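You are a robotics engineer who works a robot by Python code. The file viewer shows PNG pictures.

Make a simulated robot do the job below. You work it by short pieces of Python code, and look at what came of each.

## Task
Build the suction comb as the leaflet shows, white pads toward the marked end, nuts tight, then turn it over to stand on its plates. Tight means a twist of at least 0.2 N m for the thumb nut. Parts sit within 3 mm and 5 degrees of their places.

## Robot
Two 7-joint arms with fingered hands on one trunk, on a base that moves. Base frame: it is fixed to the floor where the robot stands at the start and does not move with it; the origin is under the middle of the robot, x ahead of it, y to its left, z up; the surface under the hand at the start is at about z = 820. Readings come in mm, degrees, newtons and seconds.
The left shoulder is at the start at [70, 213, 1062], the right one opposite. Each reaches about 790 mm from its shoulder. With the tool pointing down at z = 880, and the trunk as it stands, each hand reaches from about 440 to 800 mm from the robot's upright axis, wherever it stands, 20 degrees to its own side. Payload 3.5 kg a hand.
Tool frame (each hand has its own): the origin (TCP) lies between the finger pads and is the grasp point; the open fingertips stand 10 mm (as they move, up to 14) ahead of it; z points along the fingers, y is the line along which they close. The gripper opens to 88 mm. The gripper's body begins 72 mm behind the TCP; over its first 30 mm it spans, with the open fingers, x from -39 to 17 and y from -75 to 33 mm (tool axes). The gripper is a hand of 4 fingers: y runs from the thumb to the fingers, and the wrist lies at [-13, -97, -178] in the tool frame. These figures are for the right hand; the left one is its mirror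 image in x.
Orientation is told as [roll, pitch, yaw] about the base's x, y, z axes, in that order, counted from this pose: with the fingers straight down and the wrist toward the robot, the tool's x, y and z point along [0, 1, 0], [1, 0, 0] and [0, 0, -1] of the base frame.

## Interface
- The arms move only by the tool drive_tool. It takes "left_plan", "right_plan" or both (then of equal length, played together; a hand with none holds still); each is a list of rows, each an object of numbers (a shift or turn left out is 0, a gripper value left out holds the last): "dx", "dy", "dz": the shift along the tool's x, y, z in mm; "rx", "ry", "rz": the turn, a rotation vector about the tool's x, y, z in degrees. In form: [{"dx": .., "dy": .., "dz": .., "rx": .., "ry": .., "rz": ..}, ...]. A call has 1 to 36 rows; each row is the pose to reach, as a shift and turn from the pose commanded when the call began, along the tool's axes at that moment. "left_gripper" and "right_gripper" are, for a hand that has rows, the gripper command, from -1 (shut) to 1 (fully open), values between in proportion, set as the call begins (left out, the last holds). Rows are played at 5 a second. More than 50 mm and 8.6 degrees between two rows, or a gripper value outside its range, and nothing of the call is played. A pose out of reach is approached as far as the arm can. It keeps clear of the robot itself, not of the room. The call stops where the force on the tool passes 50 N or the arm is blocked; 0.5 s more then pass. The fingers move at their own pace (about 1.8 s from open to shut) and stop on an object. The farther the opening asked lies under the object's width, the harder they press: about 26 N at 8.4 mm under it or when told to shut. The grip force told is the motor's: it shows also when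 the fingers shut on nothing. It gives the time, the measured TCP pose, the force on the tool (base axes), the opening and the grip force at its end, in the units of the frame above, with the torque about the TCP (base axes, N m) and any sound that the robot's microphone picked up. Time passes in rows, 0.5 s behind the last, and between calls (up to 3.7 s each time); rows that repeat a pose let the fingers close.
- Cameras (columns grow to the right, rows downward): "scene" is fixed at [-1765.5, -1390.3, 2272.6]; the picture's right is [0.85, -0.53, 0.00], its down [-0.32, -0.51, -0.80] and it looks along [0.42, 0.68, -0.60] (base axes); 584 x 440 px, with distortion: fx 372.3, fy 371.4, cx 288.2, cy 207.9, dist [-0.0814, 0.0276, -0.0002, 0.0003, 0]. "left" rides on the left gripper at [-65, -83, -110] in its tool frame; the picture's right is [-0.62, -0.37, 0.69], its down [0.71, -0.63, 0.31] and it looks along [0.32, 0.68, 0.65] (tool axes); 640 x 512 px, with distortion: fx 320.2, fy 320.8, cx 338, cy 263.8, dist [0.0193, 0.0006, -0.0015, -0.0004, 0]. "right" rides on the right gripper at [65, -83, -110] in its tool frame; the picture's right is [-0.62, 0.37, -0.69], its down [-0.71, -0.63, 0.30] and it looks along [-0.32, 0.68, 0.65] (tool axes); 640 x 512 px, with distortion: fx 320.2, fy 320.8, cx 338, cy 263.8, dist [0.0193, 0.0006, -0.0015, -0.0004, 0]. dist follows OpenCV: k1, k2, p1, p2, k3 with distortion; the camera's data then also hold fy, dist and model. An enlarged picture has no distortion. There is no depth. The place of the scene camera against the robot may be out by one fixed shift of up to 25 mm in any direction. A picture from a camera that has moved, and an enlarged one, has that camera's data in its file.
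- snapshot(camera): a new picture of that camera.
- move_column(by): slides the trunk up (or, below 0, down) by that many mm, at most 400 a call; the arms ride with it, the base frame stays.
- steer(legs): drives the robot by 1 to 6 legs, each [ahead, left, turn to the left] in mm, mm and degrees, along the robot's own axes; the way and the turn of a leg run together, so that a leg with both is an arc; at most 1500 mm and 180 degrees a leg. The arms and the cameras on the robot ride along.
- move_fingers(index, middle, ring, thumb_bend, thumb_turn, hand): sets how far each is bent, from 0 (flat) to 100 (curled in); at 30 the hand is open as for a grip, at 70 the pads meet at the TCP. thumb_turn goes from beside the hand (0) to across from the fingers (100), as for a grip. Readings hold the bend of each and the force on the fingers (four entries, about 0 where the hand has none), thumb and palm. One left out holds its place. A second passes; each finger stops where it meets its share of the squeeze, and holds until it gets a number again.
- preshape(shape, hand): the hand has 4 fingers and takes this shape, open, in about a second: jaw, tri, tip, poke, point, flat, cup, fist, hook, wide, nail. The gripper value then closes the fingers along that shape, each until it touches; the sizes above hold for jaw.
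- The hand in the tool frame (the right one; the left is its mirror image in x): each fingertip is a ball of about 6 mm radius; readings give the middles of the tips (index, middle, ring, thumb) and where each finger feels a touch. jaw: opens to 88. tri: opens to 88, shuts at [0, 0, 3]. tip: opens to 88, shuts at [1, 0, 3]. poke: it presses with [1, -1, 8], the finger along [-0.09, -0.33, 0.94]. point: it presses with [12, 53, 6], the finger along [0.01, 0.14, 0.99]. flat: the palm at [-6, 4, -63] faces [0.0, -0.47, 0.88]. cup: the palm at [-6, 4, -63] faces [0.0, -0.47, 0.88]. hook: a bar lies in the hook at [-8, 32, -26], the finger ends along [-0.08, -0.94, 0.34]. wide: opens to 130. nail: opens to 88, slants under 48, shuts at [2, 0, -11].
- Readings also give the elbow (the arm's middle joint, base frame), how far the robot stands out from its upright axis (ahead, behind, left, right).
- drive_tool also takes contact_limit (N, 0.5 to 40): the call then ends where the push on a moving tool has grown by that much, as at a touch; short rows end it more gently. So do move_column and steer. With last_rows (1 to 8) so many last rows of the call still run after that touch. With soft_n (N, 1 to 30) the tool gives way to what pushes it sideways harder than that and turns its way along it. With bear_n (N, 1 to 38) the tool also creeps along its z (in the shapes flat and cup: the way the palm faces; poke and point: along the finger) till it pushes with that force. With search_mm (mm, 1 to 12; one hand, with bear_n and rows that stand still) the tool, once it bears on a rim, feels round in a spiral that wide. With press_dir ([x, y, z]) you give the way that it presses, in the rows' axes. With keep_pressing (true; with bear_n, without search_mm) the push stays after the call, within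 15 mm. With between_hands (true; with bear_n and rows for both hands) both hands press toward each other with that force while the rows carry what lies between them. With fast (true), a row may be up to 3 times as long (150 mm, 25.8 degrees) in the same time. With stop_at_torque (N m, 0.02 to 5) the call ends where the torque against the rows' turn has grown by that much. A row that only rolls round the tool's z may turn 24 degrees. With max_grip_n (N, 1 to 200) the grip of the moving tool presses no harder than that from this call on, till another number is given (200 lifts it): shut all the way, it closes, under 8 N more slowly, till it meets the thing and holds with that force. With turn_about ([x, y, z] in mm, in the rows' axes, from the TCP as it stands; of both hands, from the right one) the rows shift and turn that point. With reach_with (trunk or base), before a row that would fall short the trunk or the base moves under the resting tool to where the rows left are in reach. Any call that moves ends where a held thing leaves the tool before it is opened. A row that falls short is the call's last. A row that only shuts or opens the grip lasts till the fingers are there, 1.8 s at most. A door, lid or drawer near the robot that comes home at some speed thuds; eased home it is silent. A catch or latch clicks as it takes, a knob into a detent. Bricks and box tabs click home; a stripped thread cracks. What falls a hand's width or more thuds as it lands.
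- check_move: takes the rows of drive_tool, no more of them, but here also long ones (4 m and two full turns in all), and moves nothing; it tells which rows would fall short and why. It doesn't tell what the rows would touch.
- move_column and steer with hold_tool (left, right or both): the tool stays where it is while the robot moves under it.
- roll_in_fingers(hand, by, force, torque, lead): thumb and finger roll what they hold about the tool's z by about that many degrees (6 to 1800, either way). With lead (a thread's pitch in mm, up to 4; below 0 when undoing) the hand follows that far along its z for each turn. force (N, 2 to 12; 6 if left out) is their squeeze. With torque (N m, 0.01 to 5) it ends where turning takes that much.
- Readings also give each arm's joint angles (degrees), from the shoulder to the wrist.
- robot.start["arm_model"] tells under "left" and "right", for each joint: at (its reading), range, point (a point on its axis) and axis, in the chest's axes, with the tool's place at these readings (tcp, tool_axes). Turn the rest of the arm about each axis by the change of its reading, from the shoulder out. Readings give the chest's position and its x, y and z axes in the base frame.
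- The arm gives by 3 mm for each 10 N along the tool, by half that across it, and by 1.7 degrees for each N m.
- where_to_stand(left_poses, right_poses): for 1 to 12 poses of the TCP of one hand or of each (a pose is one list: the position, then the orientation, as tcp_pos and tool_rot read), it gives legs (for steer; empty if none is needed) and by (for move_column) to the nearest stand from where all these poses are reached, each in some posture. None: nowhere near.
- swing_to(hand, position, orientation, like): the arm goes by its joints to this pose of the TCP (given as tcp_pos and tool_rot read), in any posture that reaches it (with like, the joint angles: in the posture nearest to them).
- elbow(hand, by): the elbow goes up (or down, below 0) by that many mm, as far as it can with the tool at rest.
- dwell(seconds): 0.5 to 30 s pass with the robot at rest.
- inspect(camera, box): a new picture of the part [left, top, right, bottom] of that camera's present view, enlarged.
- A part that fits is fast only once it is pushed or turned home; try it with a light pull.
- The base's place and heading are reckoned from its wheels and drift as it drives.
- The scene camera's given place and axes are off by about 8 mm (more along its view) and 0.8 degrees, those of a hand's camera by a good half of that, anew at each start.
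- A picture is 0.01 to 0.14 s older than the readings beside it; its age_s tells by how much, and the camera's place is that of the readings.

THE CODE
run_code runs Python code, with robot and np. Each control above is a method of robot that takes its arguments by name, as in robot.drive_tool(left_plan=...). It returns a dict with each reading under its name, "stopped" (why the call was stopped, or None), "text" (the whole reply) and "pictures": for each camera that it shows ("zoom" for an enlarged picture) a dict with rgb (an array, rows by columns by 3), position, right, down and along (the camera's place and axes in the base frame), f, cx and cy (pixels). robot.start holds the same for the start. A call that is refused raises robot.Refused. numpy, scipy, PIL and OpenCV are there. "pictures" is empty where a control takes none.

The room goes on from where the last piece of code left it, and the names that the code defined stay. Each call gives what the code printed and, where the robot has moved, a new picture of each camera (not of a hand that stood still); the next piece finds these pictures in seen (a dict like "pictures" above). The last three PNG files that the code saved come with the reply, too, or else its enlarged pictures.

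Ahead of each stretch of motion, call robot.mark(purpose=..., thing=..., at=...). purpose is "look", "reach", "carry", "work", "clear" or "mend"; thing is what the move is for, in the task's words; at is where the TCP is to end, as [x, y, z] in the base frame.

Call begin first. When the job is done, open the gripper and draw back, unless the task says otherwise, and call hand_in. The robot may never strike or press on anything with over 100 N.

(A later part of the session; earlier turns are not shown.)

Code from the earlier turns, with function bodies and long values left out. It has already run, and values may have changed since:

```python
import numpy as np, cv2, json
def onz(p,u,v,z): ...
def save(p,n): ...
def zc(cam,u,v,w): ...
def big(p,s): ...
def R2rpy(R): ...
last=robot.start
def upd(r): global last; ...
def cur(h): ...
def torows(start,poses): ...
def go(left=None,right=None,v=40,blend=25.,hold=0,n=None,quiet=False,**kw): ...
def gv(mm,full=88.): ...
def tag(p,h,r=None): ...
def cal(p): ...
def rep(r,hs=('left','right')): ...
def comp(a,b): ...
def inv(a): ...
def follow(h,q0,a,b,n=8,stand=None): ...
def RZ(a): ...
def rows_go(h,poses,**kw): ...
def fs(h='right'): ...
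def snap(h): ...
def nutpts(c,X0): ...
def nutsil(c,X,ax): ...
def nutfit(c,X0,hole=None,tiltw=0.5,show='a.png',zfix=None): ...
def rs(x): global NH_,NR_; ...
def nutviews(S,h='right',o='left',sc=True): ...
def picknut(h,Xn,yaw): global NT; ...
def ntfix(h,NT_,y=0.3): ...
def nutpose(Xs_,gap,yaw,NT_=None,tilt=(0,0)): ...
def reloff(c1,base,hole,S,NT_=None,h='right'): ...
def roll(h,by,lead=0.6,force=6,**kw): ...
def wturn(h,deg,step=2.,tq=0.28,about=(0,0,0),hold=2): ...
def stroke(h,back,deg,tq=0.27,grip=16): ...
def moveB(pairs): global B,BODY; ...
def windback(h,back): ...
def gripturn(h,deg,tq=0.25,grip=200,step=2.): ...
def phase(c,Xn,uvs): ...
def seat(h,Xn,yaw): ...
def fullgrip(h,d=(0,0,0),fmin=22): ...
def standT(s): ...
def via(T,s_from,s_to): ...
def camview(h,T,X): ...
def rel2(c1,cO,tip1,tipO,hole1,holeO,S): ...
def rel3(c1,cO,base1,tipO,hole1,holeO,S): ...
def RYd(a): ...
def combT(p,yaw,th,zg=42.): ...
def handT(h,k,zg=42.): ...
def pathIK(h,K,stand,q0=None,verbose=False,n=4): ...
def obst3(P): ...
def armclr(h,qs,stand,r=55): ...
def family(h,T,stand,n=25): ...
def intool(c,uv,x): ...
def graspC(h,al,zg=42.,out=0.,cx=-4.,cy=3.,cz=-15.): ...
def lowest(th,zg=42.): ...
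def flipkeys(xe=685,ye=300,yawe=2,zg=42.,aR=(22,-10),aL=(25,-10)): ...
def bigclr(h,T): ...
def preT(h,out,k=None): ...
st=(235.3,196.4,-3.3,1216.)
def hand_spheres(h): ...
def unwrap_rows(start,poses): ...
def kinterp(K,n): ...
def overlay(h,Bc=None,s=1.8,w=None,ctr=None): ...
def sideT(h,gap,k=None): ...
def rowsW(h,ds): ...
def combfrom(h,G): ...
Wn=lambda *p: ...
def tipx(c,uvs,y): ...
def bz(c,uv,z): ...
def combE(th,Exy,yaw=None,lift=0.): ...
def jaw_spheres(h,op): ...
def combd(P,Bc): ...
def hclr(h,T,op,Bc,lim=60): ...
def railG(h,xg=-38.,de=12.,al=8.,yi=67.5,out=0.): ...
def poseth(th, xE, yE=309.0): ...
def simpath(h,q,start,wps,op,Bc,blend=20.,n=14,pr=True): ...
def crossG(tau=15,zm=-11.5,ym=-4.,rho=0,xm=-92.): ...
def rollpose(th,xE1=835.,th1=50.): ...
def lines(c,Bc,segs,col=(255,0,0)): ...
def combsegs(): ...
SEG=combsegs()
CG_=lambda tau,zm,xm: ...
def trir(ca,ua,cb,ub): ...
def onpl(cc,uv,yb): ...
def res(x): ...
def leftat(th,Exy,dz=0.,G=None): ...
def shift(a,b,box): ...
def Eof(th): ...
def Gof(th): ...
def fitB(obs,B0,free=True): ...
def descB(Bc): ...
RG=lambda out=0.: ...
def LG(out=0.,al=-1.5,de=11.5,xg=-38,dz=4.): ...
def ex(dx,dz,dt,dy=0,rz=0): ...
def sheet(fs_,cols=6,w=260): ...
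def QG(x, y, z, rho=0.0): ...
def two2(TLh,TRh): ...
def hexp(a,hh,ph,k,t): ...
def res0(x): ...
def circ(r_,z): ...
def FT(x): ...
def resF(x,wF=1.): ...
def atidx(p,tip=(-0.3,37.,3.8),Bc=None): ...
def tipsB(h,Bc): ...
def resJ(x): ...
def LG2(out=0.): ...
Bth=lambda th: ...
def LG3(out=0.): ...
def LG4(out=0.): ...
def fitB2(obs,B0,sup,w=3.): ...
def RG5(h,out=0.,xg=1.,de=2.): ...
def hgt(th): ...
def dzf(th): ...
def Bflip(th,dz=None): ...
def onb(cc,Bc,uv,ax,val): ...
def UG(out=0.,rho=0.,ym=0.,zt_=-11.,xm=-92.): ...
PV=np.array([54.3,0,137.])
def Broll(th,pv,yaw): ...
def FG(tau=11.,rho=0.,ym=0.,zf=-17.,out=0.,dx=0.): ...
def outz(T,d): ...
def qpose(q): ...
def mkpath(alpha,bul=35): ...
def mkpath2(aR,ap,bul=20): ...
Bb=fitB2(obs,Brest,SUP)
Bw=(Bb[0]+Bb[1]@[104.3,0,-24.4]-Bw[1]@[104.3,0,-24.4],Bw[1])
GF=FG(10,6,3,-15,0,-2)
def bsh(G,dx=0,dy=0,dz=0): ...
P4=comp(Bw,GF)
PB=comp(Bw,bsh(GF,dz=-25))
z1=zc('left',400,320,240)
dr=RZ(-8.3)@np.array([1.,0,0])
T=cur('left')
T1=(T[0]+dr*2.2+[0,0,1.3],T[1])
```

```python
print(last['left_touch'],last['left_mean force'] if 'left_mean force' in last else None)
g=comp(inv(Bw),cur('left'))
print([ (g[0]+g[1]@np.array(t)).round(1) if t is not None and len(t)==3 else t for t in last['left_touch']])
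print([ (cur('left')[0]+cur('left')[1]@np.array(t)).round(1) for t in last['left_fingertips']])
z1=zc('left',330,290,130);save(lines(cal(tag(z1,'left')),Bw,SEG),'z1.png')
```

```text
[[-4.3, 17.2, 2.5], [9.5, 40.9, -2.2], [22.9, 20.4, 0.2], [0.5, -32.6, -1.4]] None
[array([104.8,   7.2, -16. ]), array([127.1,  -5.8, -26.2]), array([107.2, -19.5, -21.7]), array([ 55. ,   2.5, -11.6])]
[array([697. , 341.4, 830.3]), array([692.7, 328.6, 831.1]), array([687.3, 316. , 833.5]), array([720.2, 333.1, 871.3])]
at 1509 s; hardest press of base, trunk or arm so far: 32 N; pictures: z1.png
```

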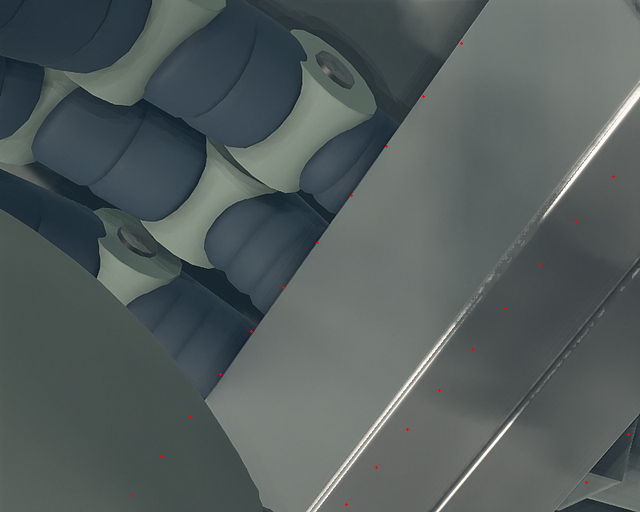

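```python
r=upd(robot.drive_tool(left_plan=[dict(dz=0)]*5,left_gripper=-1,max_grip_n=20));rep(r,['left']);fs('left');print(last['left_touch'],tipsB('left',Bw))
z1=zc('left',400,320,240);save(lines(cal(tag(z1,'left')),Bw,SEG),'z1.png')
```

```text
t 1511.5 stopped: None 
  left [706.9, 336.3, 851.3] [5.4, 56.3, 170.9] F [-1.3, -0.1, 1.3] T [0.07, -0.04, -0.06] op 24.9 gf 20.0 q [80, 44, 75, 115, 59, 31, 144]
  >> ['hardest press of base, trunk or arm so far: 32 N']
  t 1511.5 [55.0, 55.0, 54.0, 63.0, 100.0] [[-4.9, 21.7, 2.8], [9.4, 22.7, 3.0], [22.8, 24.2, 0.3], [0.0, -11.5, 1.9]] 24.9 20.0 [9.8, 5.2, 2.6, 0.0, 17.5, 0.1]
[[-4.9, 19.6, 2.7], [9.2, 19.2, 1.8], [23.1, 19.7, -0.8], [-0.1, -7.3, 1.5]] [[109.9, 8.2, -14.9], [110.8, -6.0, -16.4], [111.7, -19.0, -20.7], [77.0, 3.2, -10.6]]
at 1512 s; hardest press of base, trunk or arm so far: 32 N; pictures: scene, left, z1.png
```

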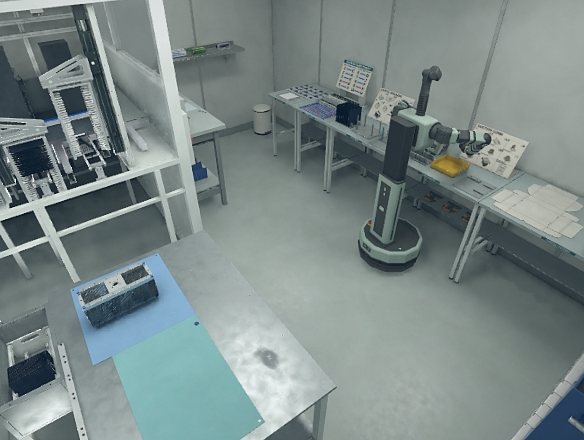

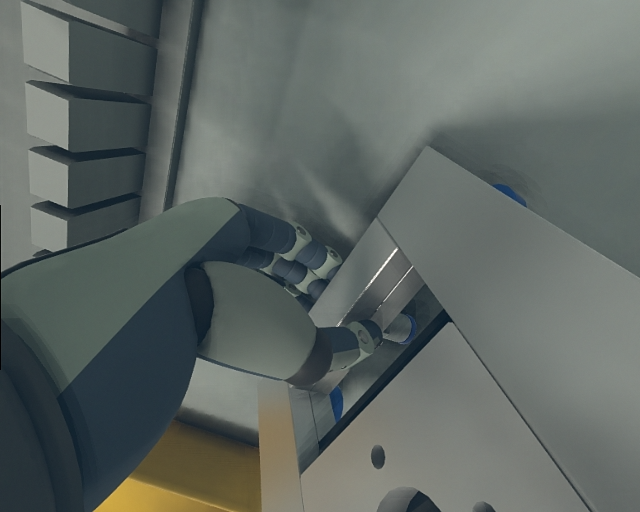

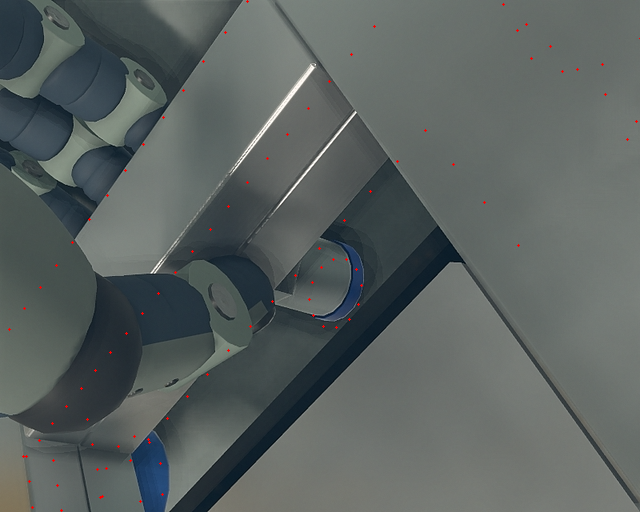

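```python
GF2=comp(inv(Bw),cur('left'));pvw=Bw[0]+Bw[1]@PV;print(pvw)
YW=-8.3
def Bro(th,drag=0.,yaw=YW,dz=0.):
    R=RZ(yaw)@RYd(th);return (pvw-dr*drag+[0,0,dz]-R@PV,R)
def lagG(G,a):
    # turn the hand about the pinch by -a degrees about body y
    c=np.array([92,0,-14.]);R=RYd(-a);return (c+R@(G[0]-c),R@G[1])
Tend=comp(Bro(180,35),lagG(GF2,10))
robot.mark(purpose='carry',thing='suction comb',at=Tend[0].round().tolist())
ps=[comp(Bro(t),GF2) for t in (114.6,116,117.8,119.8,121.4,122)]
r=rows_go('left',ps+[ps[-1]]);fs('left');print(last['left_touch'],last.get('left_mean force'))
Bn=comp(cur('left'),inv(GF2));descB(Bn)
z1=zc('left',400,320,240);save(lines(cal(tag(z1,'left')),Bn,SEG),'z1.png')
cr=snap('right');save(lines(big(cr,1.5),Bn,SEG),'r.png')
```

```text
[856.94 310.9  821.05]
t 1513.1 stopped: None 
  left [713.1, 334.6, 872.5] [5.8, 48.2, 171.3] F [1.7, 0.7, -12.0] T [0.03, -0.14, 0.01] op 24.1 gf 19.9 q [86, 41, 77, 112, 67, 17, 148]
  >> ['hardest press of base, trunk or arm so far: 32 N']
  t 1513.1 [53.0, 53.0, 52.0, 64.0, 100.0] [[-5.6, 23.9, 4.1], [9.2, 24.9, 4.6], [22.8, 25.8, 0.0], [0.2, -9.4, 0.8]] 24.1 19.9 [12.3, 7.1, 3.8, 0.1, 12.8, 0.1]
[[-6.5, 21.9, 3.1], [9.3, 21.1, 3.4], [22.0, 22.5, -1.2], [-0.2, -4.2, 2.0]] None
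centre [770.8 323.  939.6] theta 121.9 yaw -8.2 roll -0.2 edge [[684.3, 254.4, 864.2], [707.1, 412.8, 863.8]]
at 1513 s; hardest press of base, trunk or arm so far: 32 N; pictures: scene, left, z1.png, r.png
```

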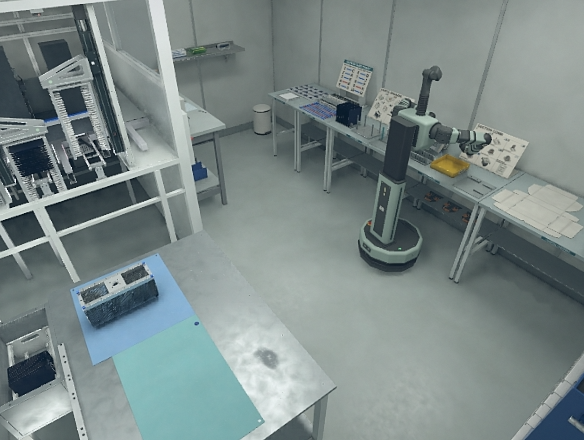

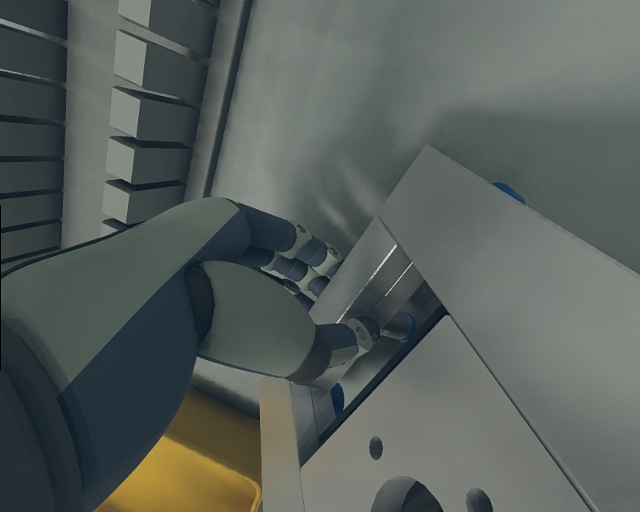

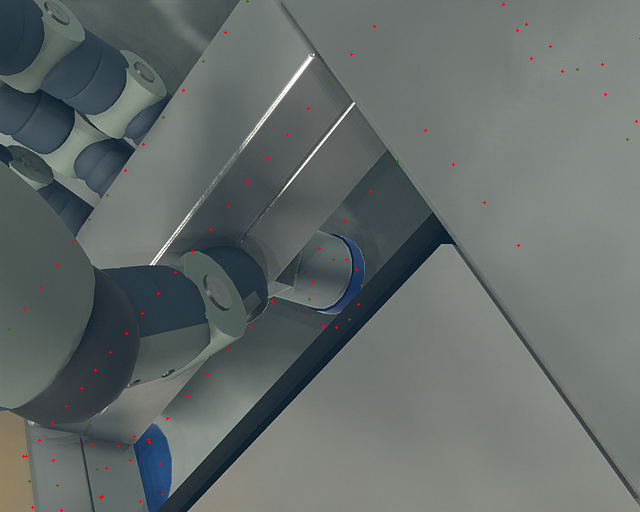

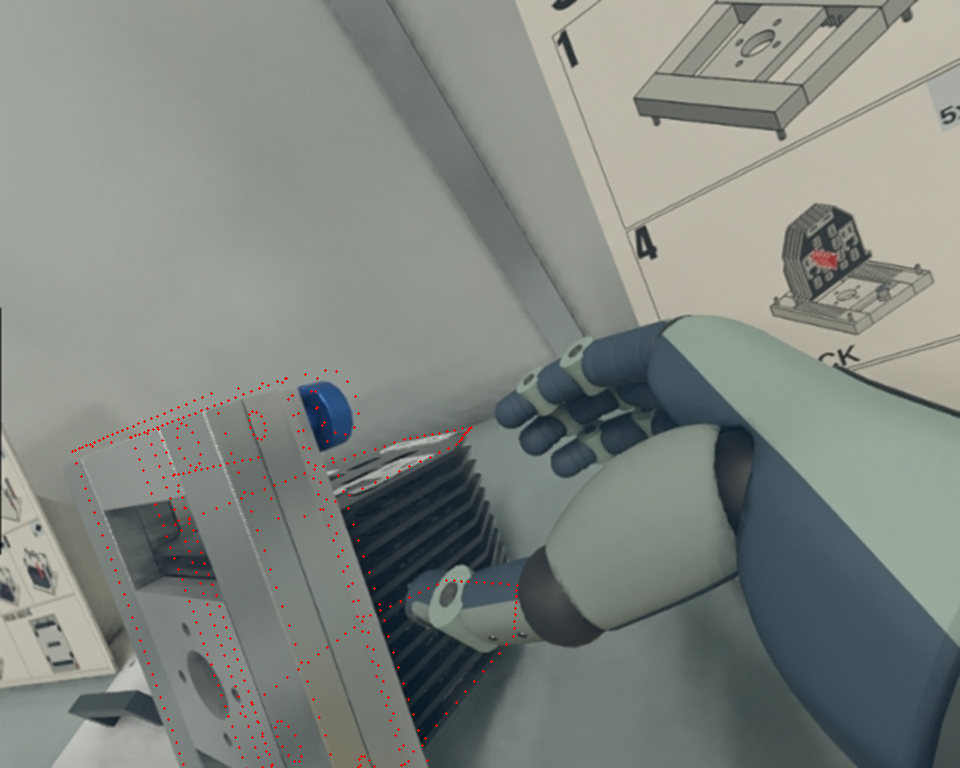

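```python
CMD=comp(Bro(122),GF2)
seq=[(122.5,2),(123.2,7),(124,14),(124.8,22),(125.7,30),(126.8,36),(128.3,39),(130.5,40),(133,40),(135.8,40),(138.6,40),(141.4,40),(143.8,40),(145.4,40),(146,40)]
ps=[comp(Bro(t,d),GF2) for t,d in seq]
rest=[comp(Bro(t,40),lagG(GF2,np.interp(t,[150,176],[0,10]))) for t in np.linspace(149,180,12)]
print(robot.check_move(left_plan=torows(CMD,ps+rest))['text'])
q=np.array(last['left_joint angles']);prev=cur('left')
for T in ps[2::3]+rest[1::2]:
    q,t_,m_,e_=follow('left',q,prev,T,2,st);prev=T;print(T[0].round(),R2rpy(T[1]).round(),q.round(),round(m_),round(e_,1))
Sp,Sr=jaw_spheres('right',55);PR=cur('right')[0]+Sp@cur('right')[1].T
for t in (130,140,150,160,170,180):
    print(t,{k:round(float((v-Sr).min())) for k,v in combd(PR,Bro(t,40)).items()})
```

```text
every row is in reach
left fingertips at the last pose, as now bent (base frame): [[762.0, 334.0, 969.0], [759.0, 319.0, 971.0], [756.0, 306.0, 976.0], [794.0, 324.0, 973.0]]
[701. 337. 878.] [  6.  46. 171.] [ 95.  39.  65. 113.  60.  11. 151.] 21 0.0
[682. 340. 885.] [  6.  43. 171.] [ 99.  39.  61. 116.  60.   7. 155.] 17 0.0
[686. 339. 900.] [  6.  37. 171.] [104.  35.  59. 112.  60.  -5. 155.] 17 0.0
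[698. 338. 918.] [  6.  29. 171.] [109.  29.  55. 101.  61. -21. 151.] 19 0.0
[706. 336. 928.] [  6.  24. 171.] [111.  25.  52.  95.  62. -30. 148.] 22 0.0
[718. 335. 939.] [  6.  19. 171.] [112.  19.  47.  85.  62. -42. 144.] 22 0.0
[730. 333. 948.] [  6.  16. 171.] [112.  13.  42.  77.  63. -51. 140.] 21 0.0
[742. 331. 956.] [  6.  12. 171.] [112.   6.  34.  67.  63. -63. 135.] 21 0.0
[756. 329. 963.] [  6.   9. 171.] [110.  -3.  22.  56.  60. -78. 131.] 20 0.0
[770. 327. 969.] [  6.   5. 171.] [106.  -8.   9.  45.  49. -93. 135.] 15 0.0
[784. 325. 973.] [  6.   0. 171.] [  98.   -9.   -0.   29.   30. -107.  150.] 8 0.0
130 {'rail': 53, 'bar': 52, 'cross': 96, 'stack': 70, 'nut': 58, 'fit': 127}
140 {'rail': 52, 'bar': 53, 'cross': 93, 'stack': 68, 'nut': 51, 'fit': 125}
150 {'rail': 52, 'bar': 50, 'cross': 92, 'stack': 67, 'nut': 57, 'fit': 129}
160 {'rail': 49, 'bar': 49, 'cross': 98, 'stack': 67, 'nut': 72, 'fit': 137}
170 {'rail': 49, 'bar': 50, 'cross': 90, 'stack': 68, 'nut': 61, 'fit': 130}
180 {'rail': 49, 'bar': 52, 'cross': 88, 'stack': 69, 'nut': 54, 'fit': 127}
at 1513 s; hardest press of base, trunk or arm so far: 32 N; pictures: scene
```

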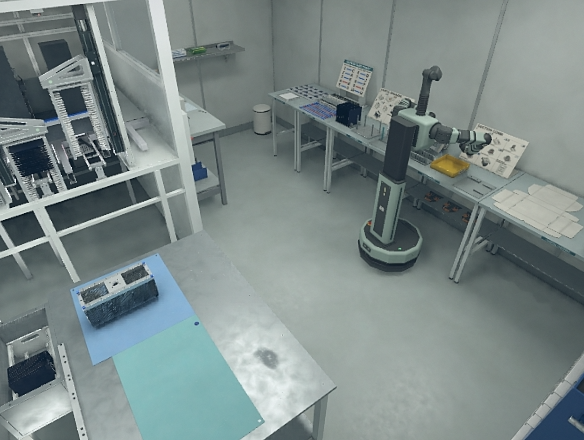

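```python
seq=[(122.4,2),(122.9,7),(123.4,15),(124,24),(124.6,33),(125.3,42),(126.1,50),(127.2,55),(128.7,57),(130.7,56),(133,55),(135.8,55),(138.6,55),(141.4,55),(143.8,55),(145.4,55),(146,55)]
ps=[comp(Bro(t,d),GF2) for t,d in seq]
print(min(hclr('left',T,25,Bro(t,d),80).get('rackbase',(99,))[0] for T,(t,d) in zip(ps,seq)))
r=upd(robot.drive_tool(left_plan=torows(CMD,ps+[ps[-1]]*2)));CMD=ps[-1];rep(r,['left']);fs('left');print(last['left_touch'],last.get('left_mean force'))
Bn=comp(cur('left'),inv(GF2));descB(Bn);print(CMD[0].round(1),R2rpy(CMD[1]).round(1))
z1=zc('left',400,320,240);save(lines(cal(tag(z1,'left')),Bn,SEG),'z1.png')
cr=snap('right');save(lines(big(cr,1.5),Bn,SEG),'r.png')
```

```text
24.4
t 1517.0 stopped: None 
  left [694.6, 338.3, 931.7] [6.1, 24.3, 171.3] F [1.9, -0.1, -6.7] T [0.05, -0.14, -0.01] op 23.2 gf 19.9 q [106, 30, 62, 100, 70, -24, 149]
  >> ['hardest press of base, trunk or arm so far: 32 N']
  t 1517.0 [55.0, 55.0, 55.0, 63.0, 100.0] [[-6.1, 21.5, 3.9], [9.3, 21.3, 3.0], [21.6, 23.7, 0.3], [-1.2, -11.2, 2.6]] 23.2 19.9 [10.5, 6.5, 1.8, 0.1, 17.1, 0.1]
[[-5.9, 18.9, 2.7], [8.8, 18.5, 2.2], [22.0, 18.9, -1.1], [-1.0, -6.7, 3.2]] [1.68, -0.02, -6.1]
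centre [774.2 323.3 969.3] theta 145.8 yaw -8.3 roll -0.2 edge [[663.6, 258.5, 931.1], [686.8, 416.8, 930.5]]
[691.6 338.5 927.7] [  5.9  24.1 171.2]
at 1517 s; hardest press of base, trunk or arm so far: 32 N; pictures: scene, left, z1.png, r.png
```

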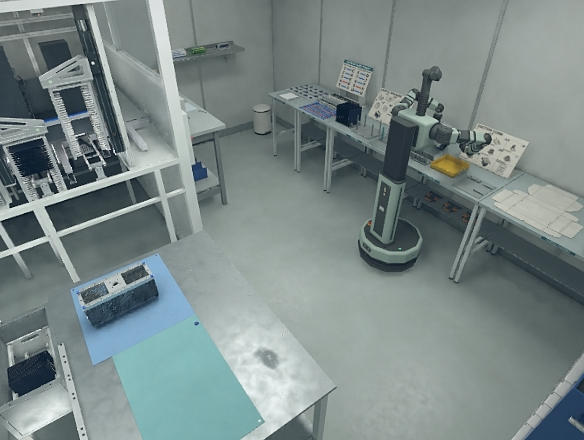

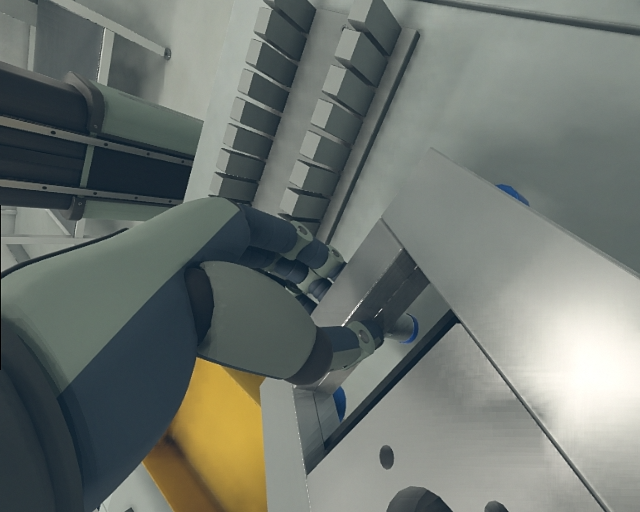

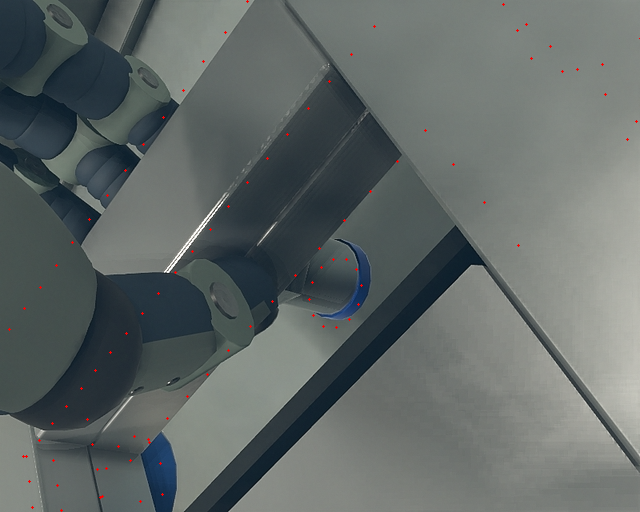

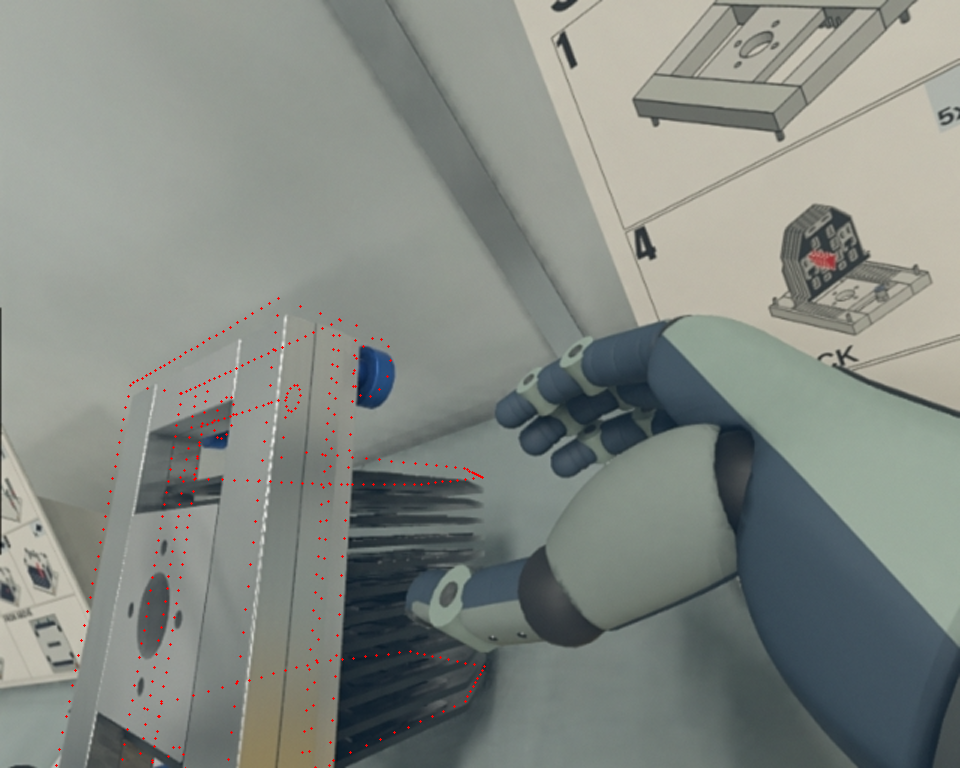

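```python
z2=zc('right',270,390,280);save(z2,'z2.png')
z3=zc('right',170,300,280);save(z3,'z3.png')
z1=zc('left',440,300,400);save(z1,'z1.png')
print(comp(Bro(122),GF2)[0])
```

```text
[712.71 335.45 872.69]
at 1517 s; hardest press of base, trunk or arm so far: 32 N; pictures: z2.png, z3.png, z1.png
```

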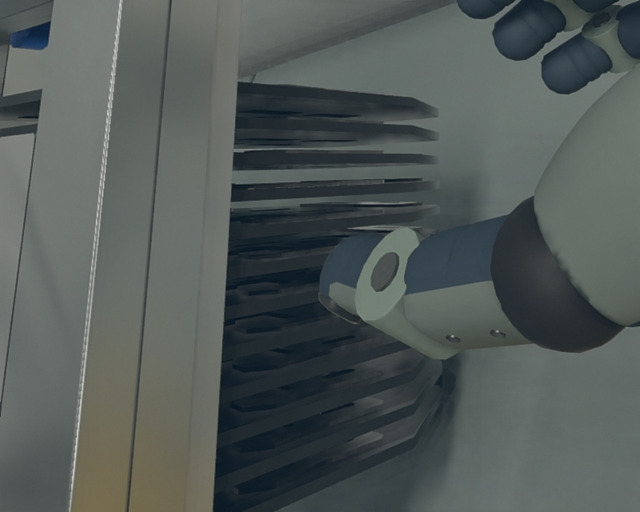

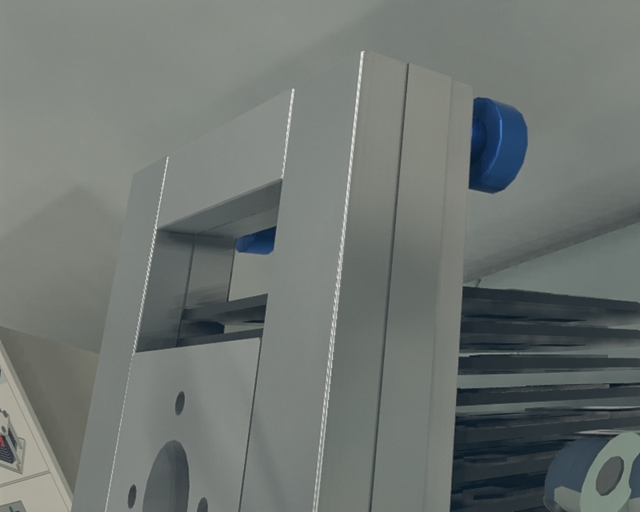

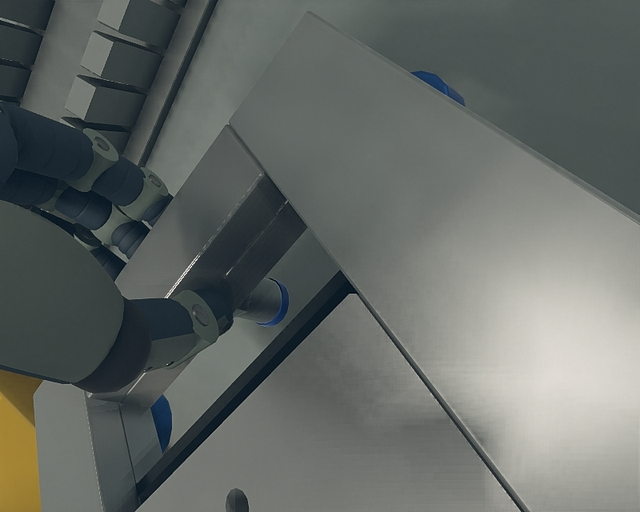

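```python
c1=cal(tag(z1,'left'));c2=cal(tag(z2,'right'));c3=cal(tag(z3,'right'))
oL=[(c1,(104.3,80,-24.4),(308,12)),(c1,(104.3,43.5,-24.4),(228,124)),(c1,(79.6,43.5,-24.4),(265,172)),(c1,(41,43.5,-24.4),(357,292)),(c1,(41,-43.5,-24.4),(139,505)),(c1,(79.6,-43.5,-24.4),(87,394))]
oR=[(c3,(-104.3,-80,-24.4),(363,51)),(c3,(-104.3,-43.5,-24.4),(293,89)),(c3,(-104.3,43.5,-24.4),(167,156)),(c3,(-104.3,80,-24.4),(132,175)),(c3,(-79.6,-43.5,-24.4),(282,179)),(c3,(-79.6,43.5,-24.4),(157,228)),(c3,(-41,43.5,-24.4),(134,352)),(c3,(-41,-43.5,-24.4),(260,337)),(c2,(-54.3,-32.5,137),(438,111))]
BLq=fitB(oL,Bn);BRq=fitB(oR,Bn);Bq=fitB(oL+oR,Bn)
for Bx in(BLq,BRq,Bq): print([(Bx[0]+Bx[1]@np.array(p)).round(1).tolist() for p in [(54.3,0,137),(44.4,0,137),(34.5,0,137),(-54.3,0,137),(92,0,-14)]],tipsB('left',Bx))
print(onz(c2,(441,381),820) if True else None)
```

```text
res mrad [ -3.5   1.3 -10.5   1.8   1.2   7.9   8.6  -4.  -11.1  10.6  14.2 -19.8]
centre [775.1 322.2 945.9] theta 154.6 yaw -8.8 roll -0.9 edge [[659.4, 258.7, 924.5], [683.8, 416.8, 921.8]]
res mrad [ 2.9 -1.2 -1.6  0.5  2.6 -1.1 -0.9  0.4 -2.7  1.9 -1.1  0.8  1.2 -0.3
 -0.3 -0.8 -0.3 -0.4]
centre [773.1 323.8 963.9] theta 146.6 yaw -7.8 roll 0.1 edge [[662.7, 258.3, 926.7], [684.5, 416.8, 927.0]]
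res mrad [ 12.7  -8.1   7.    2.5   4.1   0.7 -10.9 -15.3 -35.1  35.4  21.7  -7.
   4.8   5.8  -0.1   6.1   1.9   3.   -2.6   4.2   1.1   6.4   0.    4.3
   5.5   1.8   7.5   0.7  -5.2  -5.8]
centre [774.9 325.9 962. ] theta 145.8 yaw -7.4 roll 0.4 edge [[665.4, 259.8, 923.0], [686.1, 418.5, 924.1]]
[[784.5, 318.3, 798.9], [793.3, 317.0, 803.2], [802.2, 315.7, 807.4], [881.5, 304.1, 845.6], [687.0, 335.3, 919.0]] [[101.7, 9.7, -18.5], [101.6, -5.5, -20.7], [104.0, -17.5, -24.6], [69.0, 4.8, -19.5]]
[[803.1, 320.0, 819.7], [811.3, 318.8, 825.1], [819.4, 317.7, 830.6], [892.8, 307.5, 879.5], [689.5, 335.4, 924.9]] [[106.2, 9.5, -15.9], [105.8, -5.7, -18.6], [107.7, -17.6, -23.0], [73.7, 4.3, -12.6]]
[[806.8, 322.8, 818.1], [814.9, 321.7, 823.7], [823.1, 320.6, 829.3], [895.9, 310.8, 879.2], [691.7, 337.1, 921.8]] [[106.1, 7.6, -19.7], [105.6, -7.6, -22.5], [107.5, -19.4, -27.0], [73.6, 2.3, -16.0]]
Traceback (most recent call last):
  File "code586", line 7, in <module>
    print(onz(c2,(441,381),820) if True else None)
          ~~~^^^^^^^^^^^^^^^^^^
TypeError: onz() missing 1 required positional argument: 'z'
at 1517 s; hardest press of base, trunk or arm so far: 32 N; pictures: none, as the robot has not moved
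```

```python
pv3=BRq[0]+BRq[1]@PV;pv3[2]=820;Y3=-8.0
def Br3(th,dz=0.,dx=0.):
    R=RZ(Y3)@RYd(th);return (pv3+[0,0,dz]+dr*dx-R@PV,R)
GF3=comp(inv(Br3(146.6)),cur('left'))
def H3(t): return comp(Br3(t,np.interp(t,[146.6,168,180],[0,-3.3,-3.8])),lagG(GF3,np.interp(t,[150,176],[0,9])))
ts=[147.4,149,151.2,153.6,156,158.4,160.8,163,165,166.8,168.3,169.4,170,170,170]
ps=[H3(t) for t in ts]
print(robot.check_move(left_plan=torows(cur('left'),ps+[H3(175),H3(181)]))['text'])
r=rows_go('left',ps);fs('left');print(last['left_touch'],last.get('left_mean force'));print(ps[-1][0].round(1),R2rpy(ps[-1][1]).round(1))
cr=snap('right');save(lines(big(cal(tag(cr,'right')),1.5),Br3(170),SEG),'r.png')
```

```text
every row is in reach
left fingertips at the last pose, as now bent (base frame): [[753.0, 336.0, 964.0], [750.0, 321.0, 966.0], [747.0, 309.0, 971.0], [785.0, 326.0, 966.0]]
t 1520.3 stopped: None 
  left [746.4, 330.7, 965.5] [6.5, 7.9, 171.5] F [1.9, 1.0, 7.4] T [0.01, 0.14, -0.05] op 23.9 gf 19.6 q [110, 0, 28, 58, 69, -74, 126]
  >> ['hardest press of base, trunk or arm so far: 32 N']
  t 1520.3 [58.0, 58.0, 57.0, 63.0, 100.0] [[-4.6, 20.0, 2.3], [8.7, 19.9, 2.3], [22.2, 20.6, -0.5], [-0.5, -13.2, 1.6]] 23.9 19.6 [9.9, 4.5, 1.2, 0.0, 18.5, 0.0]
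[[-5.2, 17.2, 2.7], [9.3, 15.5, 2.1], [21.8, 16.4, -0.3], [-1.2, -10.0, 1.7]] [1.96, 1.73, 7.51]
[747.  330.9 963.6] [  6.3   7.8 171.4]
at 1520 s; hardest press of base, trunk or arm so far: 32 N; pictures: scene, left, r.png
```

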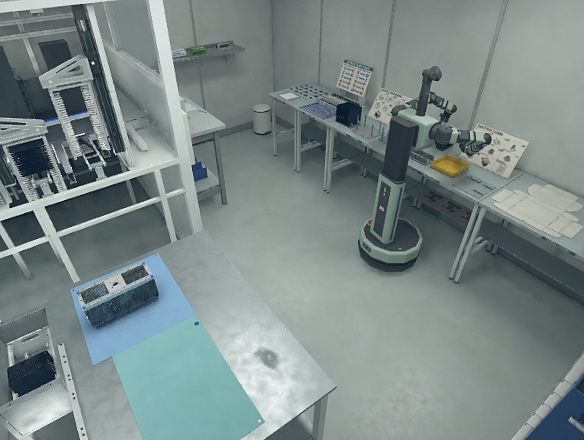

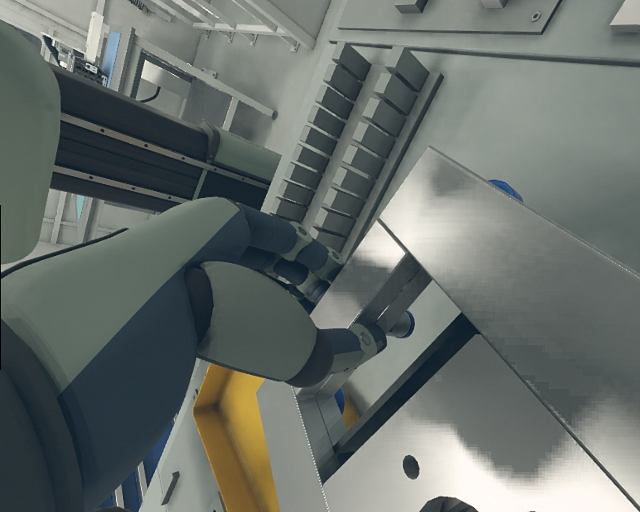

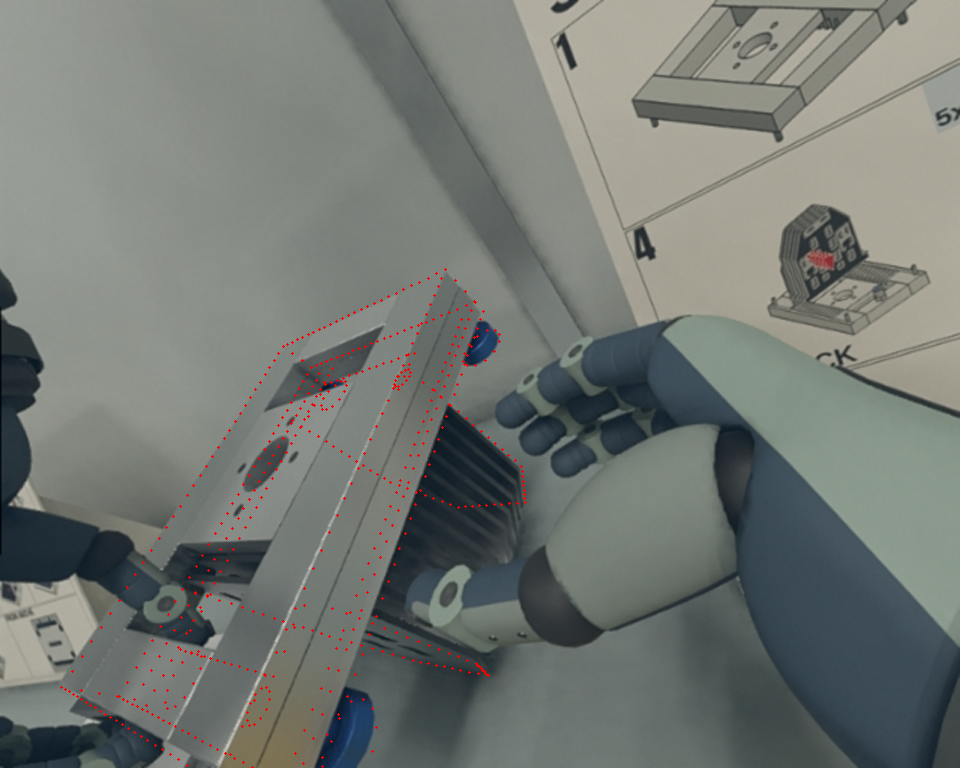

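```python
def H4(t): return comp(Br3(t,np.interp(t,[170,180],[-3.43,-3.0])),lagG(GF3,np.interp(t,[150,176],[0,9])))
ts=[170.7,172,173.6,175.2,176.6,177.8,178.8,179.5,180,180.4,180.4,180.4]
ps=[H4(t) for t in ts]
r=upd(robot.drive_tool(left_plan=torows(H3(170),ps)));rep(r,['left']);fs('left');print(last['left_touch'],last.get('left_mean force'));print(ps[-1][0].round(1),R2rpy(ps[-1][1]).round(1))
cr=snap('right');save(lines(big(cal(tag(cr,'right')),1.5),Br3(180),SEG),'r.png')
z2=zc('right',310,370,200);save(z2,'z2.png')
```

```text
t 1522.9 stopped: None 
  left [770.4, 327.9, 973.7] [6.4, -0.8, 171.3] F [-4.6, 2.3, 5.2] T [0.05, 0.12, -0.03] op 23.9 gf 19.9 q [102, -11, 1, 38, 40, -105, 140]
  >> ['hardest press of base, trunk or arm so far: 32 N']
  t 1522.9 [56.0, 56.0, 56.0, 64.0, 100.0] [[-3.6, 20.8, 2.8], [9.6, 21.9, 1.7], [22.7, 20.8, 1.1], [0.4, -11.1, 1.7]] 23.9 19.9 [12.2, 5.1, 3.5, 0.0, 16.2, 0.0]
[[-4.0, 17.2, 2.9], [8.2, 18.0, 2.1], [22.5, 17.3, 0.8], [-0.1, -7.4, 1.5]] [-4.25, 1.83, 5.29]
[774.  327.1 972.1] [  6.4  -0.5 171.4]
at 1523 s; hardest press of base, trunk or arm so far: 32 N; pictures: scene, left, r.png, z2.png
```

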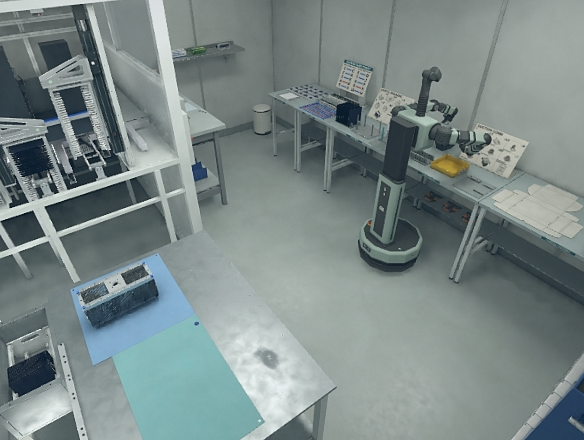

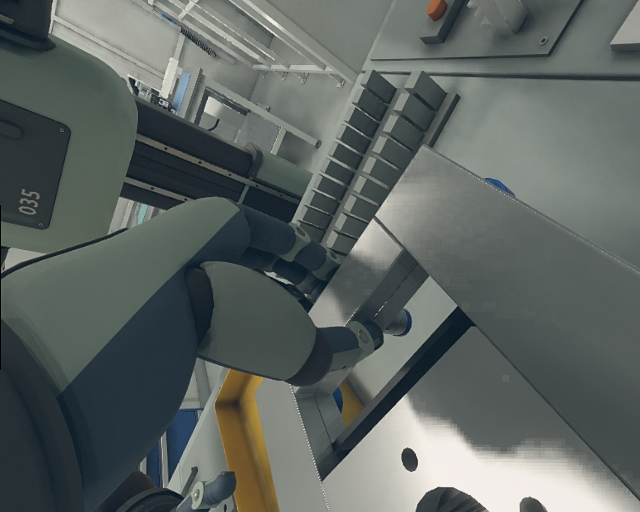

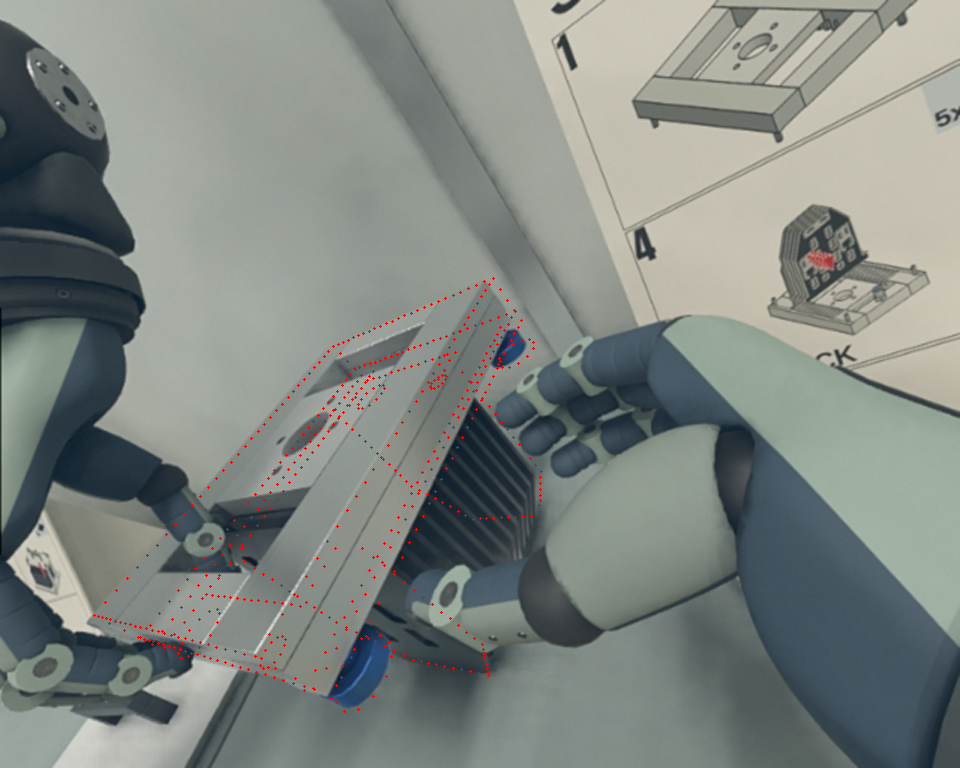

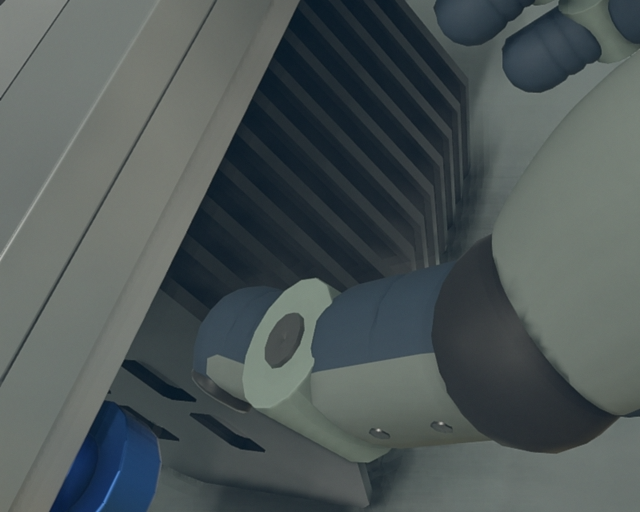

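```python
T=cur('left')
rel=[(-dr*2.5+[0,0,1.2]),(-dr*4.5+[0,0,1.8]),(-dr*6+[0,0,2]),(-dr*6.5+[0,0,2]),(-dr*6.5+[0,0,8]),(-dr*6.5+[0,0,20]),(-dr*8+[0,0,35]),(-dr*16+[0,0,48]),(-dr*30+[0,0,56]),(-dr*42+[0,0,58])]
ps=[(T[0]+d,T[1]) for d in rel]
print(robot.check_move(left_plan=torows(T,ps))['text'])
robot.mark(purpose='clear',thing='suction comb',at=ps[-1][0].round().tolist())
r=upd(robot.drive_tool(left_plan=torows(T,ps),left_gripper=gv(36)));rep(r,['left']);fs('left')
cr=snap('right');save(big(cr,1.5),'r.png')
z2=zc('right',310,350,200);save(z2,'z2.png')
```

```text
every row is in reach
left fingertips at the last pose, as now bent (base frame): [[710.0, 340.0, 1023.0], [707.0, 327.0, 1025.0], [706.0, 313.0, 1028.0], [741.0, 331.0, 1024.0]]
t 1525.8 stopped: None 
  left [730.2, 333.4, 1026.4] [6.3, -0.5, 171.3] F [0.1, 0.4, -0.3] T [0.01, -0.01, -0.02] op 37.4 gf 0.1 q [119, -9, 10, 61, 55, -97, 130]
  >> ['hardest press of base, trunk or arm so far: 32 N']
  t 1525.8 [54.0, 53.0, 53.0, 53.0, 100.0] [[-5.1, 23.3, 2.6], [9.1, 23.7, 3.3], [23.6, 24.0, 0.7], [0.0, -24.4, 1.9]] 37.4 0.1 [0.1, 0.1, 0.0, 0.1, 0.1, 0.1]
at 1526 s; hardest press of base, trunk or arm so far: 32 N; pictures: scene, left, r.png, z2.png
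```

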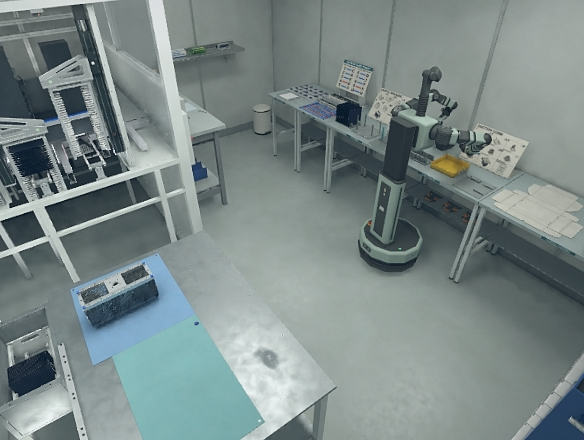

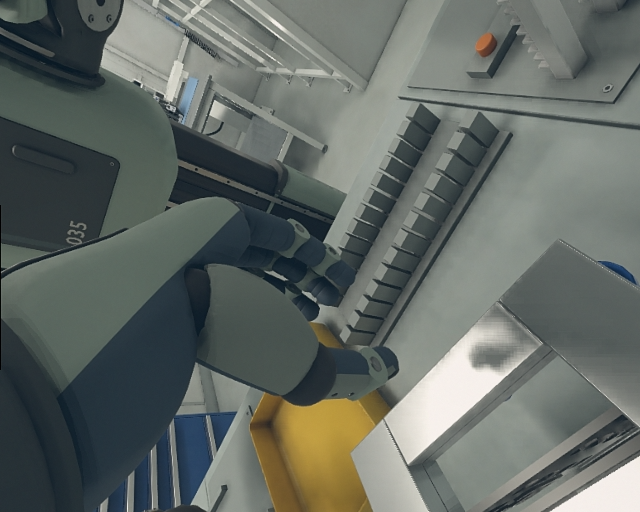

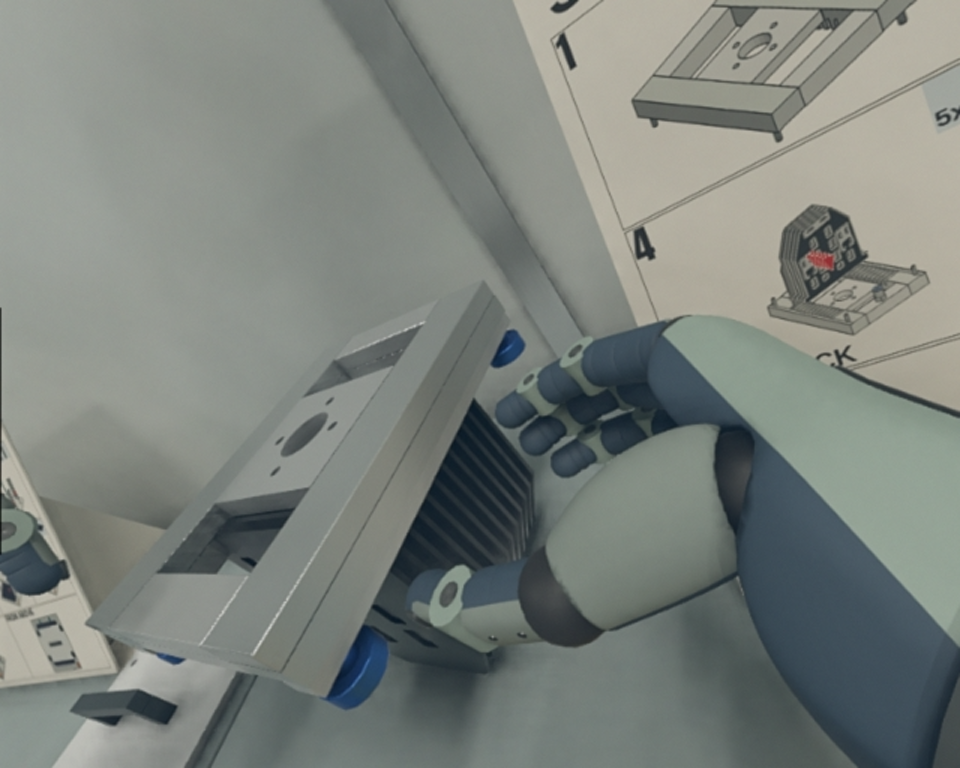

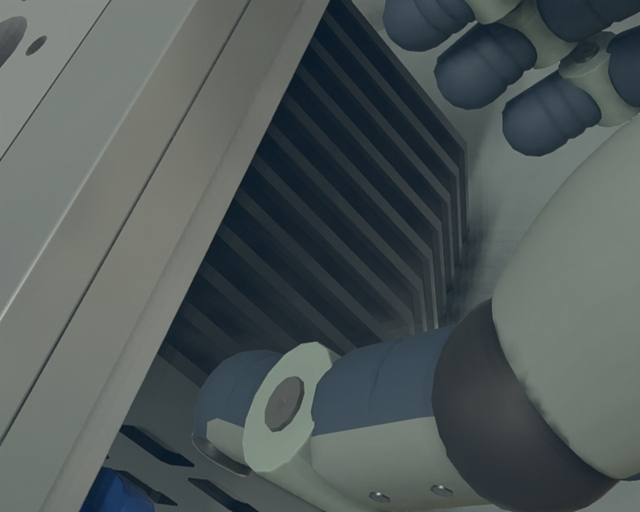

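```python
zA=zc('right',200,330,320);save(zA,'zA.png')
zB=zc('right',320,320,110);save(zB,'zB.png')
zC=zc('right',280,420,130);save(zC,'zC.png')
```

```text
at 1526 s; hardest press of base, trunk or arm so far: 32 N; pictures: zA.png, zB.png, zC.png
```

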